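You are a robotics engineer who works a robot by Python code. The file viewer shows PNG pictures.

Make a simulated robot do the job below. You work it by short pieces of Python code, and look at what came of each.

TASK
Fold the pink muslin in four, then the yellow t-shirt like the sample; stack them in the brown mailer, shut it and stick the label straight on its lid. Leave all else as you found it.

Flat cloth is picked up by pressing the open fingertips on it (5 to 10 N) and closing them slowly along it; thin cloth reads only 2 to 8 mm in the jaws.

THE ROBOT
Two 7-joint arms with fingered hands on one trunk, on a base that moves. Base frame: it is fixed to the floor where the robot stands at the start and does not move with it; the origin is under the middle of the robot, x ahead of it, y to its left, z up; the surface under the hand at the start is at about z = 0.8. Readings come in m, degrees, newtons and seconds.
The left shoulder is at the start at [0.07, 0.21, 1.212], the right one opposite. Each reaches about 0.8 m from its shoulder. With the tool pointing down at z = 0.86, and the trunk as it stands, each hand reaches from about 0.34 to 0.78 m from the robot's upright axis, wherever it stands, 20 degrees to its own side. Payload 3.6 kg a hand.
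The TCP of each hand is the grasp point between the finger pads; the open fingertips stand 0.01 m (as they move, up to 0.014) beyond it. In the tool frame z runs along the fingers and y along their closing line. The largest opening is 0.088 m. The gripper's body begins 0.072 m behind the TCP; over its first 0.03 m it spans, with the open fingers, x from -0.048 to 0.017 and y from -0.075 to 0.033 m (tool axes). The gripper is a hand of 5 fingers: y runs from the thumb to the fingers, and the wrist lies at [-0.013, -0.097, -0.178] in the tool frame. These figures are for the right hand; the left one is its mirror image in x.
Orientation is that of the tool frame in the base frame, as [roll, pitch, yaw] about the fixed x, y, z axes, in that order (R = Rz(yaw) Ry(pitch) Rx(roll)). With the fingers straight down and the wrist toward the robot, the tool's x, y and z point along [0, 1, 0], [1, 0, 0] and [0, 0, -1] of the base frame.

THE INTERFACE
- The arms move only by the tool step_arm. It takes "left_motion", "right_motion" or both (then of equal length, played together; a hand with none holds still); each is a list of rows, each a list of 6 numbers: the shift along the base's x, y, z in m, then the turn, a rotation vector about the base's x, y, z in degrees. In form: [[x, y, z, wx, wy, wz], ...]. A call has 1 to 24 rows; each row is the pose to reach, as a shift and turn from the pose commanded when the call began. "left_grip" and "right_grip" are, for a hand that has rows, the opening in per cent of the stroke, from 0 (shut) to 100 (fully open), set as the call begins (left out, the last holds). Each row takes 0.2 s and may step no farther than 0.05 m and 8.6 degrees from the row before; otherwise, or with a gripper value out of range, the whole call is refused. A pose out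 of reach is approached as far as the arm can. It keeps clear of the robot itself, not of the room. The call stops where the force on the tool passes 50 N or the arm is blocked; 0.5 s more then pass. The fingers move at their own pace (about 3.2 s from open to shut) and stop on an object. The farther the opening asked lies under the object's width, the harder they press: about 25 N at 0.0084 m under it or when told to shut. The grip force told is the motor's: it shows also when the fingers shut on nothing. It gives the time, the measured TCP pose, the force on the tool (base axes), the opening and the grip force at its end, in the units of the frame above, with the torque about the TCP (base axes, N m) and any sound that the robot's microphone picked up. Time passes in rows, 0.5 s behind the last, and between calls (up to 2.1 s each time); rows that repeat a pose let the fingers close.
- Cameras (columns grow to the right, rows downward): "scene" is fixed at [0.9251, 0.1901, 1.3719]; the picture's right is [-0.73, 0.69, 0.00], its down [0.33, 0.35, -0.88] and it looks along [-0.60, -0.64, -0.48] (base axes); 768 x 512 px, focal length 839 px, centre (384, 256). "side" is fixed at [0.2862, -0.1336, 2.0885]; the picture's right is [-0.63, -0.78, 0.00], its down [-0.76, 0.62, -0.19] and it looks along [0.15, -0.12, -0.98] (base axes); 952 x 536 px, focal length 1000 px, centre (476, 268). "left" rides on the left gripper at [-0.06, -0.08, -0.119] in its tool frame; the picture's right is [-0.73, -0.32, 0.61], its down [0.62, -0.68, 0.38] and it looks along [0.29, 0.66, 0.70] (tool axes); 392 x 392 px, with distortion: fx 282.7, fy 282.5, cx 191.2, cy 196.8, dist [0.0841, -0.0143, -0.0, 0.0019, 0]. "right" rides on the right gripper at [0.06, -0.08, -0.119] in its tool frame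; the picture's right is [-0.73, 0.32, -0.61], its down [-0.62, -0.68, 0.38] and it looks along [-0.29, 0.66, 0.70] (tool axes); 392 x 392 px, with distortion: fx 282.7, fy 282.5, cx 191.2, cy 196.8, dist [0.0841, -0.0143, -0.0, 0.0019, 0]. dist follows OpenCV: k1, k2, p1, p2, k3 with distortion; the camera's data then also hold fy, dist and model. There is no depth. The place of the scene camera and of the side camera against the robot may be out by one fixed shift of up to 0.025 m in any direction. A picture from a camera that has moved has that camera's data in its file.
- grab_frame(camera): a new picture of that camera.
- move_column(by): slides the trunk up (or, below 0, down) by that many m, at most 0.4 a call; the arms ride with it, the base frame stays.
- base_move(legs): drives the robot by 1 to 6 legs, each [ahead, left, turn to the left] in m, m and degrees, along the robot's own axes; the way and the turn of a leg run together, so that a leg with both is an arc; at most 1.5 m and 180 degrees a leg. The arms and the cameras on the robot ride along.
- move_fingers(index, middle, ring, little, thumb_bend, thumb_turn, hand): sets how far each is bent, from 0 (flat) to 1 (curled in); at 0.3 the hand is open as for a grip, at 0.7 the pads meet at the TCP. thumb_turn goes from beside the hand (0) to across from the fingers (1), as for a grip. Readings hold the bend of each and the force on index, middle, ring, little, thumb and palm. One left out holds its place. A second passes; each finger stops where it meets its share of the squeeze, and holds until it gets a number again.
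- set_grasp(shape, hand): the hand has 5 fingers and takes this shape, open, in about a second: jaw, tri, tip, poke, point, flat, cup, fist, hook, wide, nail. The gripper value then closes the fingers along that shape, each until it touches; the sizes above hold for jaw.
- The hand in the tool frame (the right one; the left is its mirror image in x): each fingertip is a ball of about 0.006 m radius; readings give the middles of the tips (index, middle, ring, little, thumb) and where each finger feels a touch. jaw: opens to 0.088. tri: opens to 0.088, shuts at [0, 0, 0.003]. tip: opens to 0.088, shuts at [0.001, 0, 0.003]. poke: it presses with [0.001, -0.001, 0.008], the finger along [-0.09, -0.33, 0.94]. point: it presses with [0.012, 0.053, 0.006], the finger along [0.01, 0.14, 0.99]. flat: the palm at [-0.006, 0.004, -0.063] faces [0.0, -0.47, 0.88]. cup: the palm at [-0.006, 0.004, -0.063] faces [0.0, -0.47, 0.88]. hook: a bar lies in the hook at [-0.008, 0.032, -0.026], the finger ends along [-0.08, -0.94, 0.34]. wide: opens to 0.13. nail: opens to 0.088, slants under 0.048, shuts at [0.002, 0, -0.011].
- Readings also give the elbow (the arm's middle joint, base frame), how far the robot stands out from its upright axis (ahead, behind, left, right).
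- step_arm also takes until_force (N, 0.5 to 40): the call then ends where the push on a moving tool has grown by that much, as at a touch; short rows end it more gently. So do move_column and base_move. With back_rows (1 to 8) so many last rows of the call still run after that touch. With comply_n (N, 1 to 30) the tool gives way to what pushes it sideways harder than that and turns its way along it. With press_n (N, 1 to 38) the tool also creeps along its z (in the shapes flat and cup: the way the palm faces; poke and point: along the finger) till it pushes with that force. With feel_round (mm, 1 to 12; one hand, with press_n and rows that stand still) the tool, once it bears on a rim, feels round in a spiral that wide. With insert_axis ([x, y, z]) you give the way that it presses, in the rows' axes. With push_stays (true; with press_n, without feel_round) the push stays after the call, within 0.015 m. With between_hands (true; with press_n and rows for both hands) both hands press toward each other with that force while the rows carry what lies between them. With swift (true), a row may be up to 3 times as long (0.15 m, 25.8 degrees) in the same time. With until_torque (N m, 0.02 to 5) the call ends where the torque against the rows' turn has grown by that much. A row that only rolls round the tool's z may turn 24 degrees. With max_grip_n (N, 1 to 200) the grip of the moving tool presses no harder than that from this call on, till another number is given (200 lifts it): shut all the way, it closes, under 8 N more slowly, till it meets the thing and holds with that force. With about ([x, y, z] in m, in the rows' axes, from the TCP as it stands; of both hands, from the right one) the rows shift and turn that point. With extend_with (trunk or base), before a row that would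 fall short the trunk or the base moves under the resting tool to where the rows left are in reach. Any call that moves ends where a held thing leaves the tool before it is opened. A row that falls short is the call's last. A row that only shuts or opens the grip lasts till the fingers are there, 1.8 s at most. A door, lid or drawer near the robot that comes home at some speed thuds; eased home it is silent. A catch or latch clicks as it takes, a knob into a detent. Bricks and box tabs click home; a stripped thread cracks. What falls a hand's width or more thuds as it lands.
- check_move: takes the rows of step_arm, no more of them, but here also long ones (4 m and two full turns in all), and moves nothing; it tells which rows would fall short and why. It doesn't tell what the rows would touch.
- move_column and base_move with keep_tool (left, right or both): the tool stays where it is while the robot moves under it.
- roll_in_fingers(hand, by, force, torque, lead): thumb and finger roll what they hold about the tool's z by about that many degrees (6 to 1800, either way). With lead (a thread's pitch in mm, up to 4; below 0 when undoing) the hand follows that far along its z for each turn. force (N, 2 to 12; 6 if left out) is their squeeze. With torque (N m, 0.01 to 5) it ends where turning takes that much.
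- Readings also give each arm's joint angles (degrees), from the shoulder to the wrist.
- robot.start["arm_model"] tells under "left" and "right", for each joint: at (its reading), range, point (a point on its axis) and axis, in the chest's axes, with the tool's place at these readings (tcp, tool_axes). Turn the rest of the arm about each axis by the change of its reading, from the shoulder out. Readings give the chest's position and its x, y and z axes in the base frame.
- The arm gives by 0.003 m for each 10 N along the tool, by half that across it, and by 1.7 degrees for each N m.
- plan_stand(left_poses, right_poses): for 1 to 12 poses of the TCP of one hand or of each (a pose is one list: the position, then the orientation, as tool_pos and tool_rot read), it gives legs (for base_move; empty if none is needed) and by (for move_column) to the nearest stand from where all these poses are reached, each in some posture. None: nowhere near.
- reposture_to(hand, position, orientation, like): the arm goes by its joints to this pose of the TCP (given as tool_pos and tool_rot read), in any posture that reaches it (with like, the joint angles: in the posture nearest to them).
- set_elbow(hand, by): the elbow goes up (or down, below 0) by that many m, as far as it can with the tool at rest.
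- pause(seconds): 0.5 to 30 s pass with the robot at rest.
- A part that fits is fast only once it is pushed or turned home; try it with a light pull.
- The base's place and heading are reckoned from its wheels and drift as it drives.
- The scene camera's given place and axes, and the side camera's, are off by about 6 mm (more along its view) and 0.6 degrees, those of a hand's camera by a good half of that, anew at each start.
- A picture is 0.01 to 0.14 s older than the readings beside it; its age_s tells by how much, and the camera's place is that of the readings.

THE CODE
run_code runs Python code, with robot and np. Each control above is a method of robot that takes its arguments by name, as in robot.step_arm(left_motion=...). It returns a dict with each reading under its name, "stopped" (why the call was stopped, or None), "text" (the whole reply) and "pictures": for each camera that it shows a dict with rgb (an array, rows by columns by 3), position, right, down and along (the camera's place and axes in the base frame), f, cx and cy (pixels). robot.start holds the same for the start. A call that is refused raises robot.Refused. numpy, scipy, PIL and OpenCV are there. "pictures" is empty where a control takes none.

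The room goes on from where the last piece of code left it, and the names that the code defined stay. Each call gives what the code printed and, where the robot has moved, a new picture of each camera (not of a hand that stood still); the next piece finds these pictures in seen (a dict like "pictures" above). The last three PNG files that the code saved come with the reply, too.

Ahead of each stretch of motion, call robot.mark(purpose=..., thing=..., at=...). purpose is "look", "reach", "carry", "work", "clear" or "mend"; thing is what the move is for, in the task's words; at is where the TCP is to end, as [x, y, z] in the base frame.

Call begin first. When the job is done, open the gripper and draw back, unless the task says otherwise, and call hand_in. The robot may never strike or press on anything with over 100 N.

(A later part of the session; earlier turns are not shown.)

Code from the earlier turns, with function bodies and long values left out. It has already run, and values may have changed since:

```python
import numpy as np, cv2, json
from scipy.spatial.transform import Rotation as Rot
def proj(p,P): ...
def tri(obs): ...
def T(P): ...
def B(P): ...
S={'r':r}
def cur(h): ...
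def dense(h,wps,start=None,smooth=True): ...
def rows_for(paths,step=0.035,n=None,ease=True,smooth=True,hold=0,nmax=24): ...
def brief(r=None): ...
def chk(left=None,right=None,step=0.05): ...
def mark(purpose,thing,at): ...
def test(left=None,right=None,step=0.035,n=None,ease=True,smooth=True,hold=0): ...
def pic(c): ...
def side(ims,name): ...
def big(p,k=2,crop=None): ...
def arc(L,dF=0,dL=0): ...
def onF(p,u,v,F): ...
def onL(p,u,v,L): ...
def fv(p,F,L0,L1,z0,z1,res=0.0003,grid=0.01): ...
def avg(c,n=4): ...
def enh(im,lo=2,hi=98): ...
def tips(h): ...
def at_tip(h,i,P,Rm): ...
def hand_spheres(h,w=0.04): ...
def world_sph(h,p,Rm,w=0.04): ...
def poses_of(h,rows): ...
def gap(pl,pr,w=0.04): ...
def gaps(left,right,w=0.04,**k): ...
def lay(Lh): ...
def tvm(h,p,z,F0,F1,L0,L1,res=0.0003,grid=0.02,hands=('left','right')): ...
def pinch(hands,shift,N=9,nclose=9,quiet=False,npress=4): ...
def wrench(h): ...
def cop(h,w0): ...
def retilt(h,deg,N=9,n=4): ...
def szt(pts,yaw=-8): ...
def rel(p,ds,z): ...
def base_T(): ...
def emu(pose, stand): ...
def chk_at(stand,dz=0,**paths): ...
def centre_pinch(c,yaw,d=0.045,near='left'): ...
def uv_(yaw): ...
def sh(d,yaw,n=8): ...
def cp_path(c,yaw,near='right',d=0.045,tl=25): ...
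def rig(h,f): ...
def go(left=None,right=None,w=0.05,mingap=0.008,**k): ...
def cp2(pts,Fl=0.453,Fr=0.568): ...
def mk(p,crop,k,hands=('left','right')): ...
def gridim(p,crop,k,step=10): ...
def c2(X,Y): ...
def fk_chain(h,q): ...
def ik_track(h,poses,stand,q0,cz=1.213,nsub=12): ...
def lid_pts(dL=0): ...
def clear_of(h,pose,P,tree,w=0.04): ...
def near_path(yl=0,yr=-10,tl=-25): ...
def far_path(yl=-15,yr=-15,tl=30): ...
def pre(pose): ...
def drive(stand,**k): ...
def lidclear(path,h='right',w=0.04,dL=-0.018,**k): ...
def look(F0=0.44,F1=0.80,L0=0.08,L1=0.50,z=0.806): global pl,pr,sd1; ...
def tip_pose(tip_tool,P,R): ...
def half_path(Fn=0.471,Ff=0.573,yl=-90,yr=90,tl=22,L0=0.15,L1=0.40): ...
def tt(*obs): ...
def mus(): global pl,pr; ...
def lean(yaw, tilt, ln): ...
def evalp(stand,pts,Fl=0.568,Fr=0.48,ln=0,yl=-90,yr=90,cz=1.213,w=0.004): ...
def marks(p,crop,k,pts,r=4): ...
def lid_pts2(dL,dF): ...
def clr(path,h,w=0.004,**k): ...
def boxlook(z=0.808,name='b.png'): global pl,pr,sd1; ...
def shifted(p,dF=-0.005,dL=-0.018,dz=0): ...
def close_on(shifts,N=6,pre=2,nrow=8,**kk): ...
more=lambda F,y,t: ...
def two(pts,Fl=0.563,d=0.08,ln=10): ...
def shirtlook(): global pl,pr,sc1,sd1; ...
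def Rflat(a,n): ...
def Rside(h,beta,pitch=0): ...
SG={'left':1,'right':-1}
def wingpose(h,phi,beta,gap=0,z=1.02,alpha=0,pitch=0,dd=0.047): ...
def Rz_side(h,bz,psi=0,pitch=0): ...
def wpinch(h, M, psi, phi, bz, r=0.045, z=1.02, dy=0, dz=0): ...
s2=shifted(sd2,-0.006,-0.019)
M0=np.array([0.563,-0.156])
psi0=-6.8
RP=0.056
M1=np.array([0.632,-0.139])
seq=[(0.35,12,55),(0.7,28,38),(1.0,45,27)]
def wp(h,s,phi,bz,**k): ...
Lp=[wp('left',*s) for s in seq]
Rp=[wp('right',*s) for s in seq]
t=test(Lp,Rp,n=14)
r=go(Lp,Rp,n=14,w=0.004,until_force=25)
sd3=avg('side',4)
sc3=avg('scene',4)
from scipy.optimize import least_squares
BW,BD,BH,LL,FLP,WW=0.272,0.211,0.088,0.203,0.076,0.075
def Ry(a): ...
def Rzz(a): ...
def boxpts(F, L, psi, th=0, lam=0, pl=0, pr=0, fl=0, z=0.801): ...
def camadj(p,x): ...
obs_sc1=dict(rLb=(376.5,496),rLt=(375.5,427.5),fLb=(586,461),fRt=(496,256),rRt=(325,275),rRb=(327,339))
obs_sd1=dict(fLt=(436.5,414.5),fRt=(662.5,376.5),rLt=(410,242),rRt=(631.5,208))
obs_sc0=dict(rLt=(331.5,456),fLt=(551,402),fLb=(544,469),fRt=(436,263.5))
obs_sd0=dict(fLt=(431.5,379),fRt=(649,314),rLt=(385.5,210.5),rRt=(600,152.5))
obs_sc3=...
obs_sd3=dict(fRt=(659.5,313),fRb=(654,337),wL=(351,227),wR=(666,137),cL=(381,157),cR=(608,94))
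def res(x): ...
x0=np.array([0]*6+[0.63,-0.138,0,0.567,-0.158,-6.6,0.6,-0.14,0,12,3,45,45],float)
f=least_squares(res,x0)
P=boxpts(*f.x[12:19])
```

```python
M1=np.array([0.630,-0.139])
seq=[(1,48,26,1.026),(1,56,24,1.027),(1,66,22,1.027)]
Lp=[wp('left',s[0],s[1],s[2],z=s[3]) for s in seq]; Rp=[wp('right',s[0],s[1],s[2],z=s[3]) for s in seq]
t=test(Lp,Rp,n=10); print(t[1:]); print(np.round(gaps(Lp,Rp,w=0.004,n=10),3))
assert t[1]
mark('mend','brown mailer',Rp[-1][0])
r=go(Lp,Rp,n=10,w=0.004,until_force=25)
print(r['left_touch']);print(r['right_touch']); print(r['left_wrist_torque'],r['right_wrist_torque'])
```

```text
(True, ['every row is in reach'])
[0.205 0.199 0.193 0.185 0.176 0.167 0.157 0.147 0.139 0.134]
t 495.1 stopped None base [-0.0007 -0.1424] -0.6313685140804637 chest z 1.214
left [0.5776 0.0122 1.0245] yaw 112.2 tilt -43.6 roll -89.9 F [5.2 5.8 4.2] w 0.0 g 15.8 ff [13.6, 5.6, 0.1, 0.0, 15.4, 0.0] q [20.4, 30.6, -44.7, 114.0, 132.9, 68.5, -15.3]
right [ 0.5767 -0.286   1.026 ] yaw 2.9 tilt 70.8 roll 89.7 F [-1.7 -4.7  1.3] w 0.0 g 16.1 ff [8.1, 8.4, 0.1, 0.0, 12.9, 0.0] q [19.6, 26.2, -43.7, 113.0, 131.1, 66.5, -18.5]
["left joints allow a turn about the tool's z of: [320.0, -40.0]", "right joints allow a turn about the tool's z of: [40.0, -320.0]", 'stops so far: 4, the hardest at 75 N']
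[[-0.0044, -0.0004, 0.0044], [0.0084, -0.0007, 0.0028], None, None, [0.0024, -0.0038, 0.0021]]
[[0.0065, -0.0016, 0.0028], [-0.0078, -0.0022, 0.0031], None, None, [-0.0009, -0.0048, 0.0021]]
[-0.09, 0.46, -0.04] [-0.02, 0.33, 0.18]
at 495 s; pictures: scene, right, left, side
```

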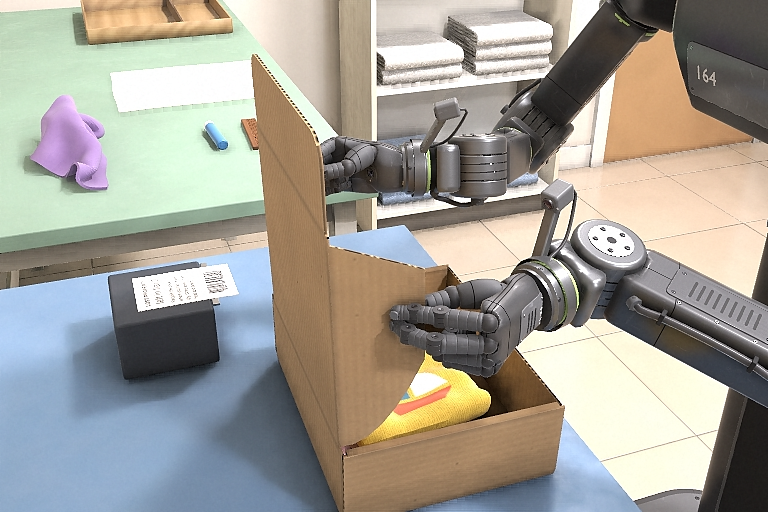

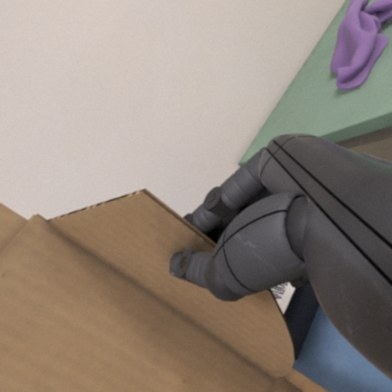

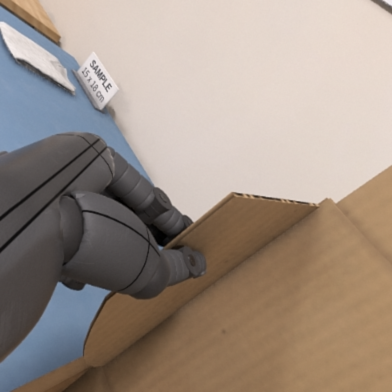

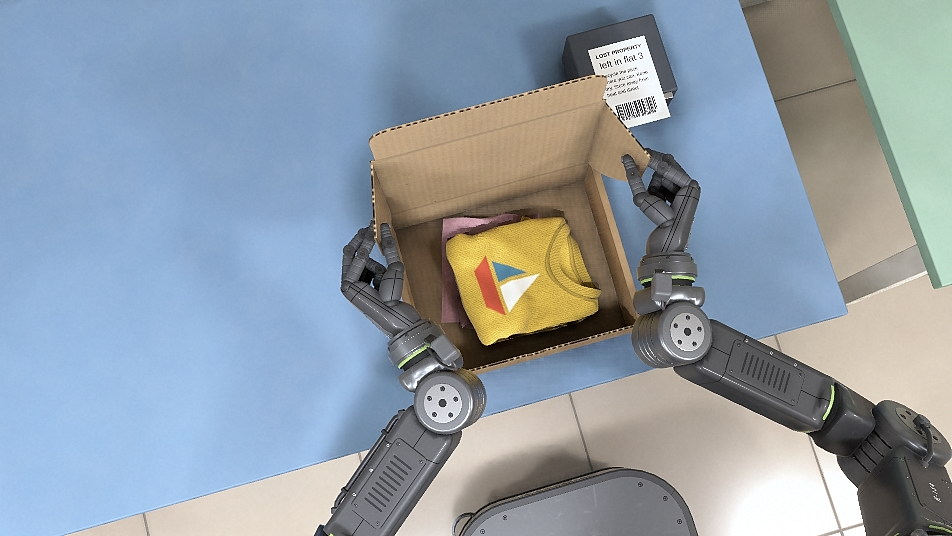

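```python
M1=np.array([0.630,-0.136])
seq=[(1,77,20,1.025),(1,90,20,1.023)]
Lp=[wp('left',s[0],s[1],s[2],z=s[3]) for s in seq]; Rp=[wp('right',s[0],s[1],s[2],z=s[3]) for s in seq]
t=test(Lp,Rp,n=7); print(t[1:]); print(np.round(gaps(Lp,Rp,w=0.004,n=7),3))
assert t[1]
mark('work','brown mailer',Rp[-1][0])
r=go(Lp,Rp,n=7,w=0.004,until_force=25)
print(r['left_touch']);print(r['right_touch']); print(r['left_wrist_torque'],r['right_wrist_torque'])
```

```text
(True, ['every row is in reach'])
[0.128 0.117 0.105 0.095 0.087 0.079 0.075]
t 497.2 stopped None base [-0.0007 -0.1424] -0.6313685140804637 chest z 1.2143
left [ 0.5709 -0.0083  1.0233] yaw 69.5 tilt 1.5 roll -89.9 F [ 3.6 12.9  7.8] w 0.0 g 16.1 ff [19.1, 11.1, 0.0, 0.0, 19.7, 0.0] q [16.1, 21.6, -40.6, 113.0, 126.6, 67.7, -20.9]
right [ 0.5706 -0.2651  1.023 ] yaw -115.3 tilt -44.4 roll 89.9 F [ -1.2 -11.8   1.6] w 0.0 g 16.5 ff [13.7, 16.2, 0.0, 0.0, 18.7, 0.0] q [17.8, 19.3, -43.2, 111.3, 125.6, 68.8, -20.9]
["left joints allow a turn about the tool's z of: [320.0, -50.0]", "right joints allow a turn about the tool's z of: [50.0, -320.0]", 'stops so far: 4, the hardest at 75 N']
[[-0.0039, 0.0006, 0.0049], [0.0042, 0.003, 0.0075], None, None, [0.001, -0.0096, -0.0167]]
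[[0.0063, -0.0001, 0.0034], [-0.0061, 0.0006, 0.0078], None, None, [0.0001, -0.0122, -0.0155]]
[-0.05, 0.64, 0.22] [-0.03, 0.31, -0.18]
at 497 s; pictures: scene, right, left, side
```

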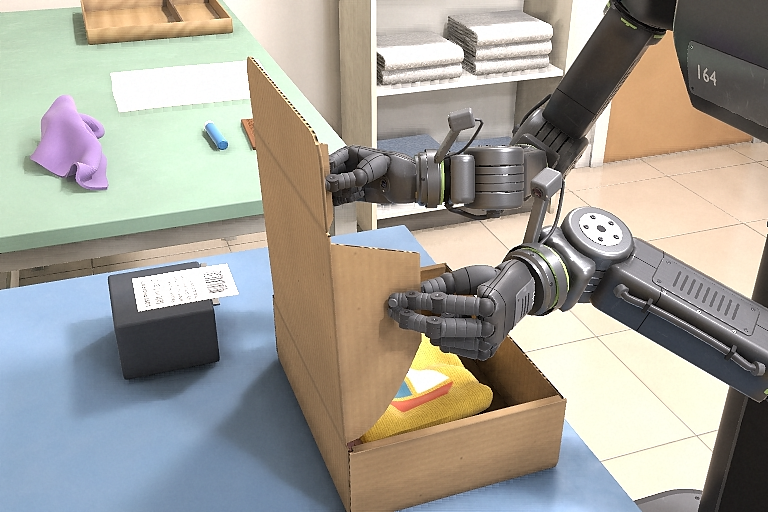

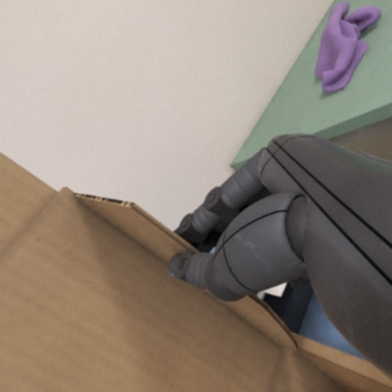

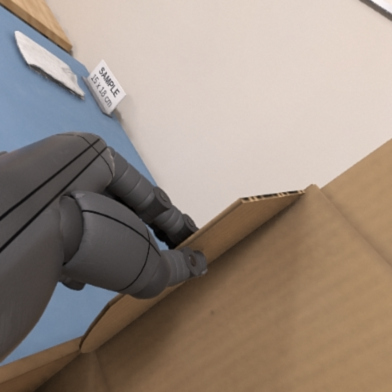

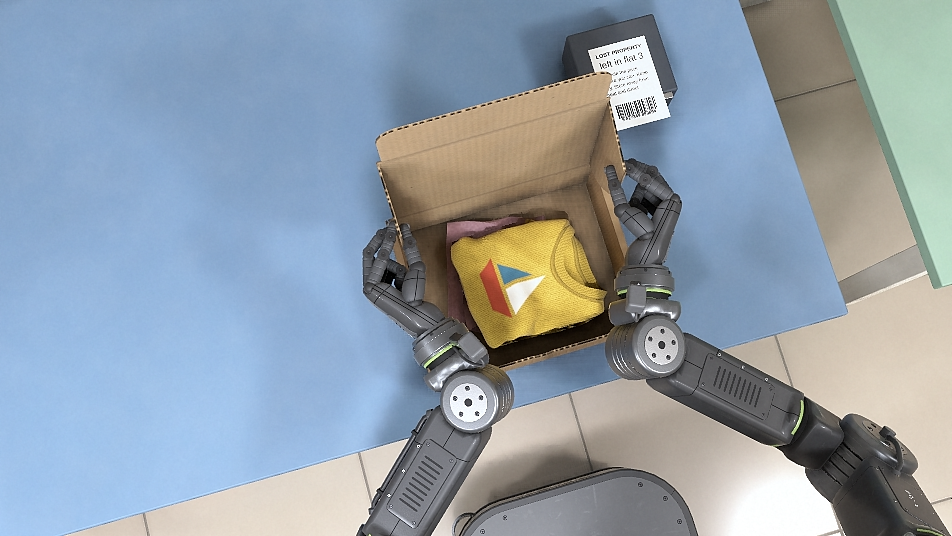

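```python
def wpush(h,M,psi,phi,bz,ty,r=0.056,z=1.023,gap=0,tz=0.005):
    o=SG[h]; f=np.radians(phi); Q=Rzz(psi)
    u=np.array([-np.sin(f),o*np.cos(f),0]); nu=np.array([np.cos(f),o*np.sin(f),0])
    p=Q@(np.array([0,o*0.1245,0])+r*u+(0.0065+gap)*nu)+np.array([M[0],M[1],z])
    return tip_pose([0,ty,tz],p,Rz_side(h,bz,psi))
print(tips('left')[:2].mean(0),tips('right')[:2].mean(0))
M1=np.array([0.630,-0.1365])
print(wpush('left',M1,0,86,20,0.004)[0],cur('left')[0])
seq=[(100,30,0.016),(113,38,0.0235)]
Lp=[wpush('left',M1,0,*s) for s in seq]; Rp=[wpush('right',M1,0,*s) for s in seq]
for p in Lp+Rp: print(np.round(p[0],3))
t=test(Lp,Rp,n=9); print(t[1:]); print(np.round(gaps(Lp,Rp,w=0.035,n=9),3))
assert t[1]
mark('work','brown mailer',Rp[-1][0])
r=go(Lp,Rp,n=9,w=0.035,until_force=25,left_grip=40,right_grip=40)
print(r['left_fingertips'],r['left_touch']);print(r['right_fingertips'],r['right_touch']); print(r['left_wrist_torque'],r['right_wrist_torque'])
```

```text
[ 0.5762 -0.0054  1.0217] [ 0.5744 -0.2664  1.0217]
[ 0.5685 -0.0037  1.023 ] [ 0.5709 -0.0083  1.0233]
[ 0.561 -0.027  1.023]
[ 0.558 -0.043  1.023]
[ 0.561 -0.246  1.023]
[ 0.558 -0.23   1.023]
(True, ['every row is in reach'])
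[0.078 0.086 0.095 0.104 0.113 0.121 0.128 0.134 0.132]
t 499.6 stopped None base [-0.0007 -0.1424] -0.6313685140804637 chest z 1.2143
left [ 0.5574 -0.0474  1.0229] yaw -128.7 tilt 179.8 roll -89.6 F [3.  5.3 3.5] w 0.0339 g 0.0 ff [0.0, 2.3, 0.0, 0.0, 0.1, 0.1] q [15.8, 30.3, -42.4, 117.1, 136.5, 51.0, -19.4]
right [ 0.5578 -0.2261  1.0232] yaw -137.8 tilt -86.6 roll 89.9 F [-3.  -2.9  2.3] w 0.0349 g 0.1 ff [0.0, 2.1, 0.1, 0.0, 0.1, 0.1] q [18.0, 27.7, -45.3, 115.8, 136.2, 52.8, -20.4]
["left joints allow a turn about the tool's z of: [250.0, -20.0]", "right joints allow a turn about the tool's z of: [20.0, -250.0]", 'stops so far: 4, the hardest at 75 N']
[[-0.0071, 0.0239, 0.0043], [0.0078, 0.0223, 0.0026], [0.0204, -0.006, -0.0472], [0.0293, -0.0069, -0.0518], [0.0002, -0.0244, 0.0033]] [None, [0.0107, 0.0214, 0.0091], None, None, None]
[[0.0059, 0.024, 0.0024], [-0.0068, 0.0221, 0.0032], [-0.0207, -0.0058, -0.0464], [-0.031, -0.0067, -0.0522], [0.0002, -0.0239, 0.003]] [None, [-0.0107, 0.021, 0.0107], None, None, None]
[0.1, 0.3, -0.3] [-0.12, 0.39, 0.01]
at 500 s; pictures: scene, right, left, side
```

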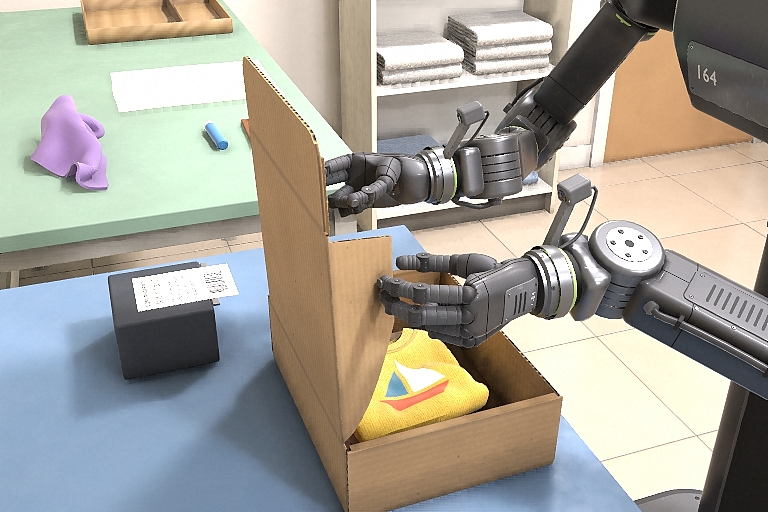

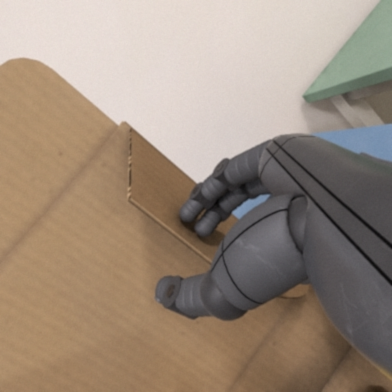

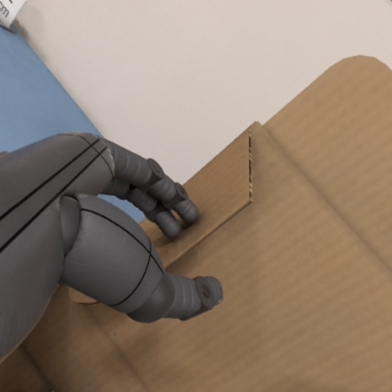

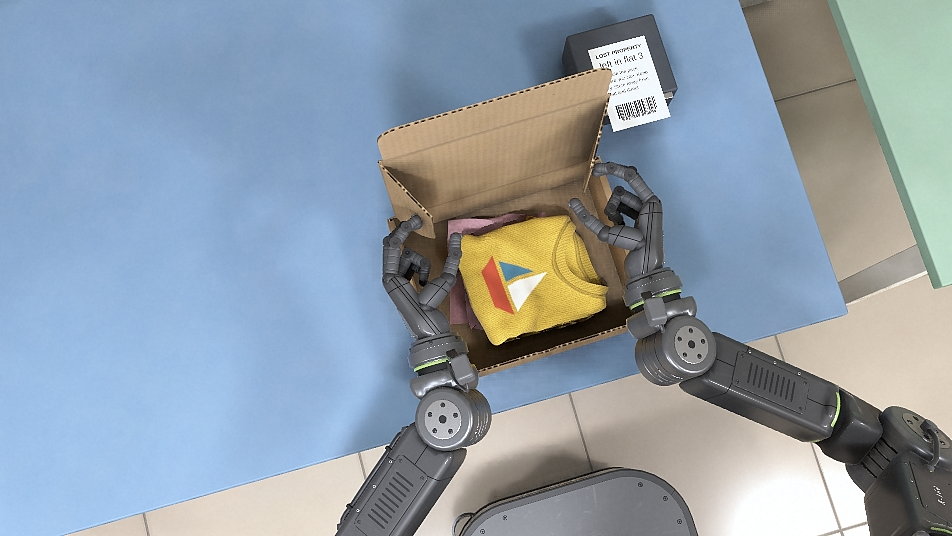

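```python
sd4=avg('side',3); lf4=avg('left',2); rt4=avg('right',2)
Lp=[wpush('left',M1,0,88,38,0.0235)]; Rp=[wpush('right',M1,0,88,38,0.0235)]
mark('clear','brown mailer',Rp[-1][0])
r=go(Lp,Rp,n=4,w=0.035)
print(r['left_touch'],r['right_touch'])
sd5=avg('side',3); lf5=avg('left',2); rt5=avg('right',2)
side([gridim(sd4,(350,60,690,280),2.2),gridim(sd5,(350,60,690,280),2.2)],'a.png')
```

```text
t 501.0 stopped None base [-0.0007 -0.1424] -0.6313685140804637 chest z 1.2143
left [ 0.556  -0.0197  1.0233] yaw -4.9 tilt 56.5 roll -89.6 F [4.2 2.1 3.6] w 0.0342 g 0.1 ff [0.4, 0.6, 0.0, 0.0, 0.1, 0.0] q [14.3, 34.7, -40.1, 118.8, 138.5, 49.9, -18.3]
right [ 0.5557 -0.2538  1.0235] yaw -142.0 tilt -90.4 roll 89.9 F [-1.7 -1.4  1.5] w 0.0352 g 0.0 ff [0.2, 0.4, 0.0, 0.1, 0.1, 0.0] q [16.4, 32.0, -42.9, 117.7, 137.8, 51.4, -18.9]
["left joints allow a turn about the tool's z of: [240.0, -20.0]", "right joints allow a turn about the tool's z of: [20.0, -250.0]", 'stops so far: 4, the hardest at 75 N']
[[-0.0068, 0.0187, 0.0071], [0.0087, 0.0184, 0.006], None, None, None] [[0.0076, 0.0189, 0.0062], [-0.0072, 0.0182, 0.0066], None, None, None]
at 501 s; pictures: scene, right, left, side, a.png
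```

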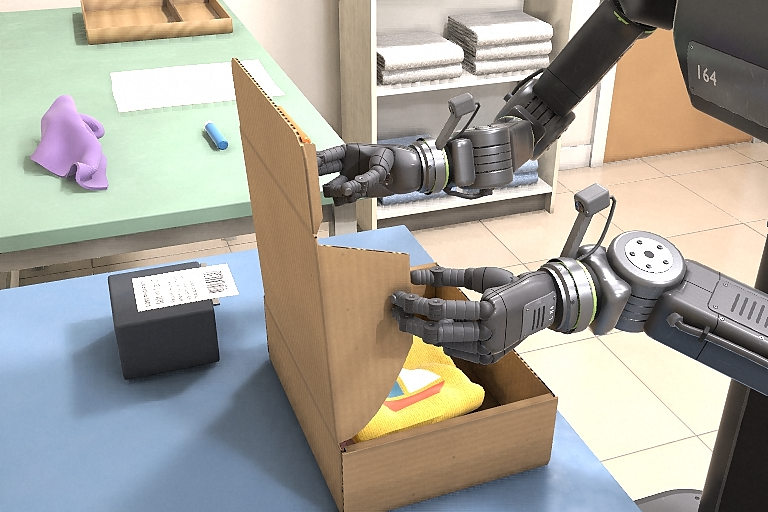

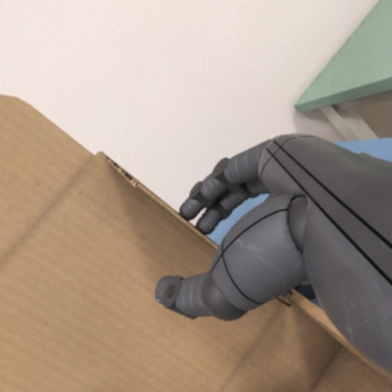

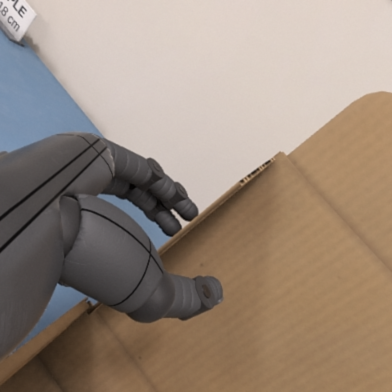

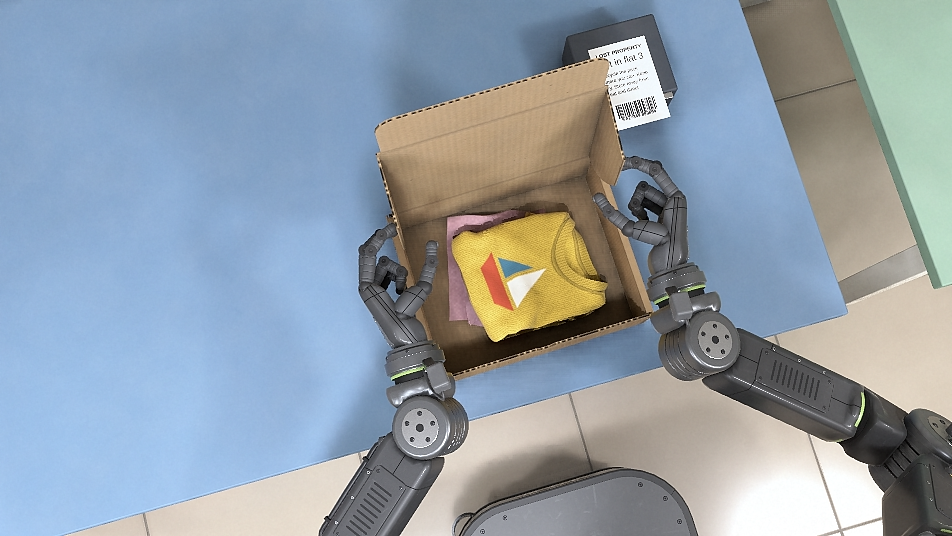

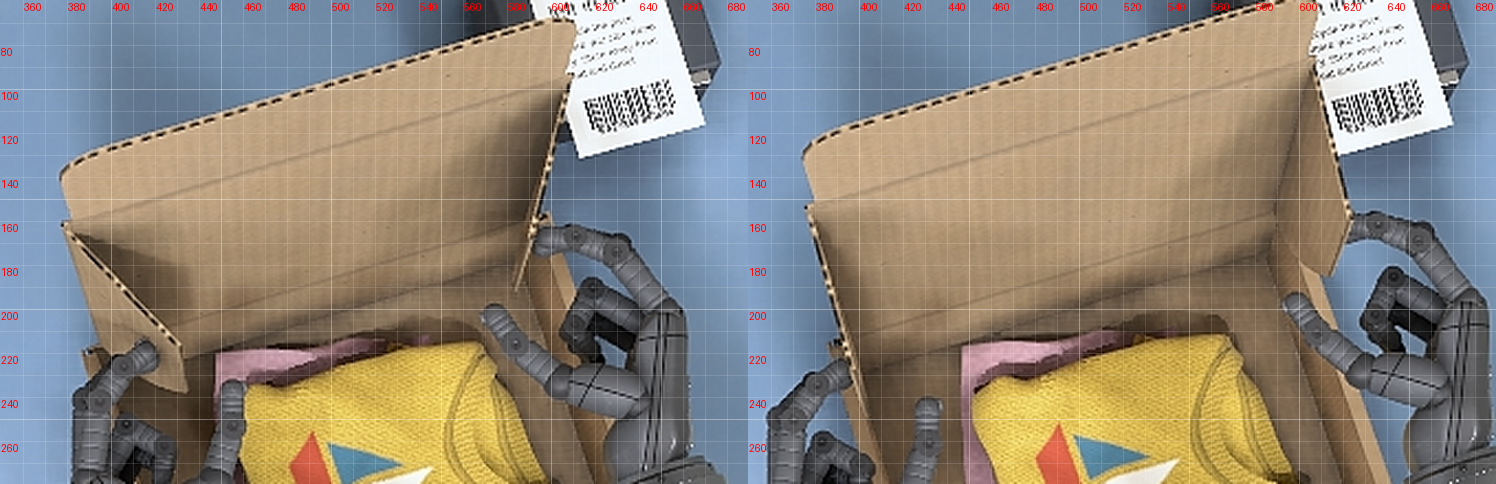

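```python
s5=shifted(sd5,-0.006,-0.019)
side([gridim(lf5,(140,100,340,300),4),gridim(rt5,(50,100,250,300),4)],'a.png')
print('wL',tt((s5,394,220),(lf5,243,183))); print('cL',tt((s5,378,153),(lf5,277,155)))
print('wR',tt((s5,623,159),(rt5,135,183))); print('cR',tt((s5,607,88),(rt5,103,155)))
print(tips('left')[:2],tips('right')[:2])
S['r']=robot.pause(seconds=1.0); r=S['r']; print(r['left_finger forces'],r['right_finger forces'],np.round(T(r['left_ft_force']),2),np.round(T(r['right_ft_force']),2))
am=robot.start['arm_model']['right']; print([j['range'] for j in (am['joints'] if isinstance(am,dict) and 'joints' in am else am)] if True else 0)
```

```text
wL (array([ 0.5711, -0.0091,  1.0638]), array([0.0025, 0.0025]))
cL (array([ 0.6388, -0.0102,  1.0878]), array([0.0041, 0.0041]))
wR (array([ 0.5691, -0.2636,  1.0672]), array([0.0008, 0.0008]))
cR (array([ 0.6419, -0.2648,  1.0906]), array([0.0006, 0.0006]))
[[ 0.573  -0.0033  1.0304]
 [ 0.5723 -0.0037  1.0152]] [[ 0.5737 -0.2707  1.0324]
 [ 0.572  -0.2698  1.0168]]
[0.4, 0.4, 0.0, 0.0, 0.0, 0.0] [0.3, 0.6, 0.0, 0.0, 0.1, 0.0] [4.43 2.35 3.  ] [-2.06 -1.54  2.1 ]
Traceback (most recent call last):
  File "code207", line 7, in <module>
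    am=robot.start['arm_model']['right']; print([j['range'] for j in (am['joints'] if isinstance(am,dict) and 'joints' in am else am)] if True else 0)
                                                 ~^^^^^^^^^
TypeError: string indices must be integers, not 'str'
at 502 s; pictures: scene, side, a.png
```

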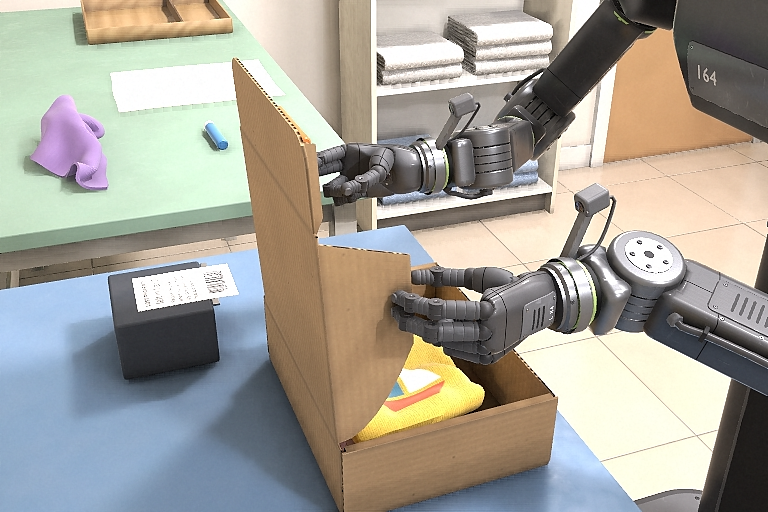

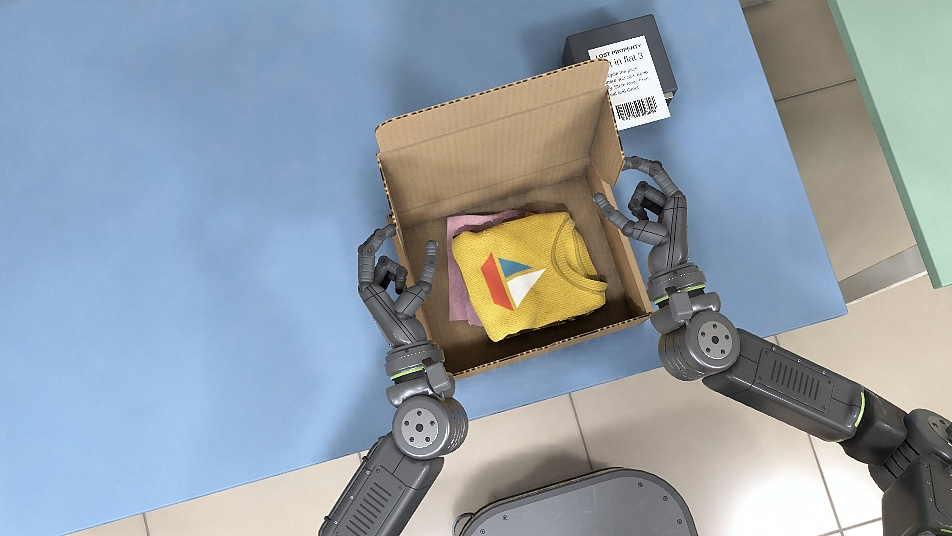

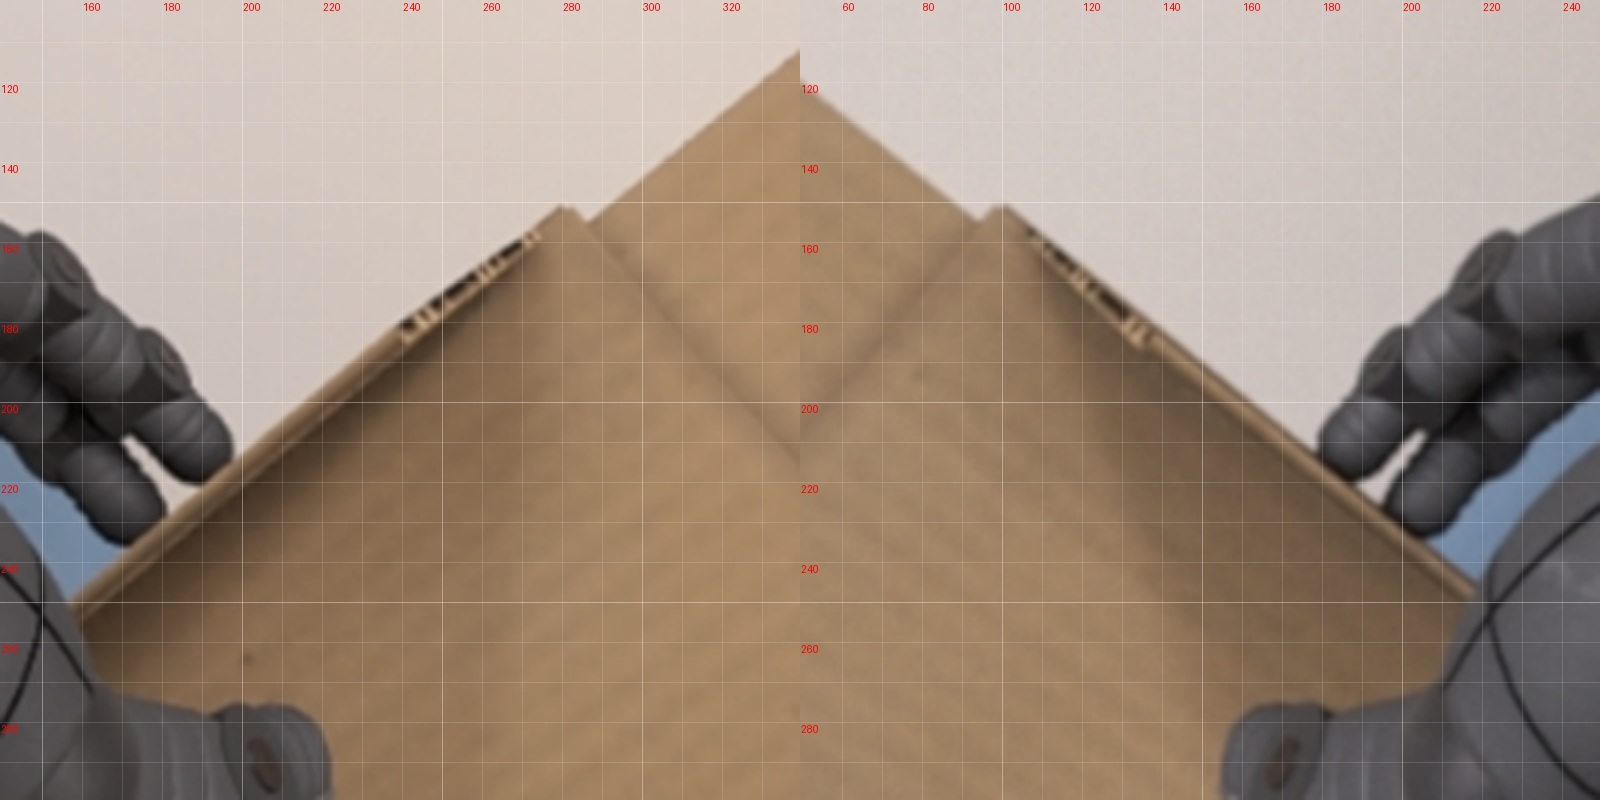

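```python
M1=np.array([0.639,-0.137])
Lp=[wpush('left',M1,0,72,38,0.0235,r=0.064),wpush('left',M1,0,64,38,0.0235,r=0.052)]; Rp=[wpush('right',M1,0,72,38,0.0235,r=0.064),wpush('right',M1,0,64,38,0.0235,r=0.052)]
mark('reach','brown mailer',Rp[-1][0])
r=go(Lp,Rp,n=5,w=0.035)
print(r['left_touch'],r['right_touch'])
sd6=avg('side',3); lf6=avg('left',2); rt6=avg('right',2)
side([gridim(sd6,(340,50,700,280),3)],'a.png')
```

```text
t 503.5 stopped None base [-0.0007 -0.1424] -0.6313685140804637 chest z 1.2143
left [0.577  0.0006 1.0224] yaw 116.7 tilt -64.6 roll -89.8 F [3.6 1.9 3.7] w 0.0349 g 0.1 ff [0.1, 0.0, 0.0, 0.1, 0.0, 0.1] q [16.1, 36.1, -38.4, 115.3, 140.7, 46.9, -16.7]
right [ 0.5774 -0.2745  1.0224] yaw 71.4 tilt 123.5 roll 89.6 F [-2.5 -0.3  1.8] w 0.0352 g 0.0 ff [0.2, 0.0, 0.0, 0.0, 0.1, 0.1] q [18.1, 33.4, -41.1, 113.9, 138.9, 47.9, -17.0]
["left joints allow a turn about the tool's z of: [250.0, -20.0]", "right joints allow a turn about the tool's z of: [20.0, -240.0]", 'stops so far: 4, the hardest at 75 N']
Traceback (most recent call last):
  File "code208", line 5, in <module>
    print(r['left_touch'],r['right_touch'])
          ~^^^^^^^^^^^^^^
KeyError: 'left_touch'
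at 503 s; pictures: scene, right, left, side
```

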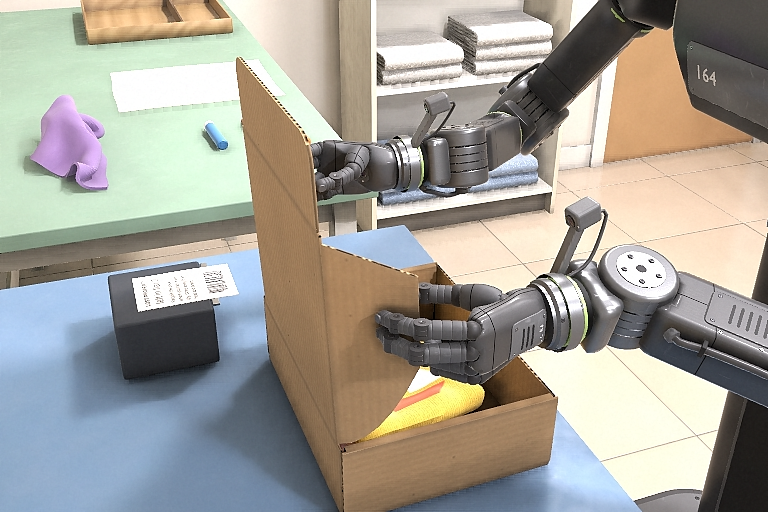

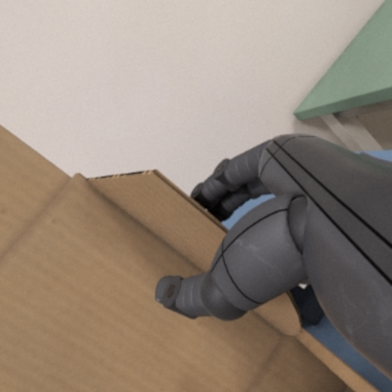

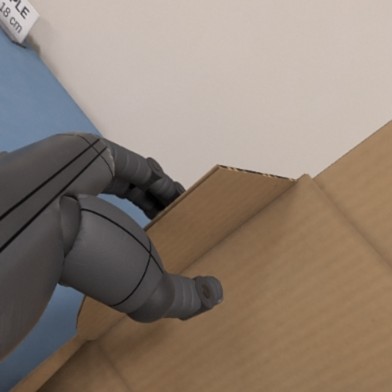

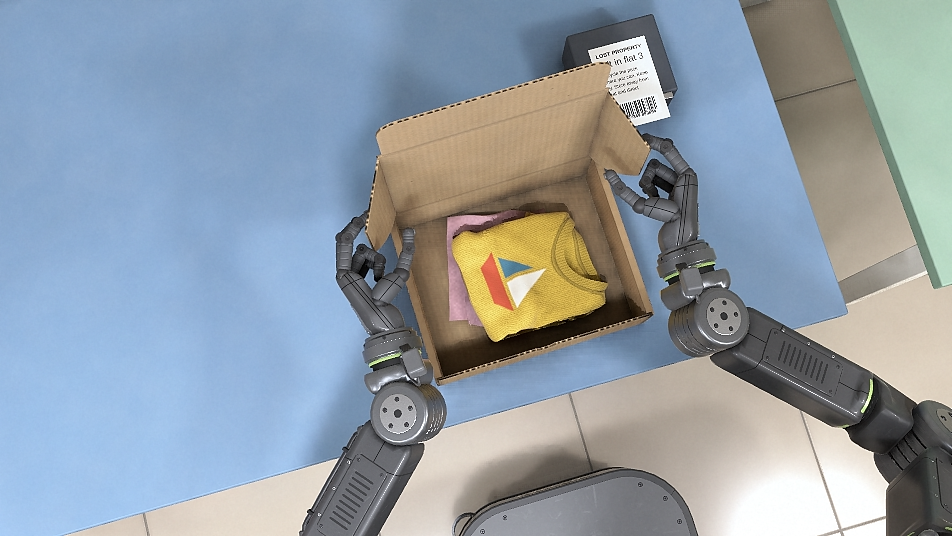

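```python
sd6=avg('side',3); lf6=avg('left',3); rt6=avg('right',3); sc6=avg('scene',3)
s6=shifted(sd6,-0.006,-0.019)
side([gridim(sd6,(330,50,700,400),3)],'a.png')
print('wL',tt((s6,366,226),(lf6,219,165))); print('cL',tt((s6,379,157),(lf6,297,180)))
print('wR',tt((s6,650,147),(rt6,156,171))); print('cR',tt((s6,607,91),(rt6,86,179)))
print(tips('left')[:2],tips('right')[:2])
print(robot.start['arm_model']['right'])
```

```text
wL (array([0.5727, 0.0233, 1.062 ]), array([0.0049, 0.0049]))
cL (array([ 0.6356, -0.01  ,  1.0853]), array([0.0041, 0.0041]))
wR (array([ 0.5748, -0.2957,  1.064 ]), array([0.0005, 0.0005]))
cR (array([ 0.6399, -0.2653,  1.0874]), array([0.0013, 0.0013]))
[[0.5936 0.0177 1.0284]
 [0.5938 0.018  1.014 ]] [[ 0.5934 -0.2901  1.0299]
 [ 0.5953 -0.2915  1.0143]]
{'at': [-38.32, 46.89, 48.12, 144.03, 58.73, -80.85, 17.15], 'range': [[-66.0, 170.0], [-23.0, 147.0], [-147.0, 147.0], [2.0, 144.0], [-164.0, 164.0], [-81.0, 81.0], [-172.0, 172.0]], 'point': [[0.0677, -0.1406, 0.0005], [0.0677, -0.2086, 0.0006], [0.0288, -0.2758, -0.0488], [-0.0369, -0.4476, -0.1634], [0.0552, -0.4448, -0.131], [0.223, -0.3869, -0.0434], [0.2562, -0.3869, -0.0872]], 'axis': [[0.0, -1.0, 0.0014], [-0.7857, 0.0009, 0.6186], [-0.4228, -0.7308, -0.536], [-0.2835, -0.4551, 0.8441], [0.8477, 0.2925, 0.4425], [0.236, -0.9551, 0.1794], [0.6038, -0.0005, -0.7972]], 'slides': [False, False, False, False, False, False, False], 'tcp': [0.3203, -0.3744, -0.221], 'tool_axes': [[-0.001, 1.0, -0.0014], [1.0, 0.001, 0.0024], [0.0024, -0.0014, -1.0]]}
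at 503 s; pictures: a.png
```

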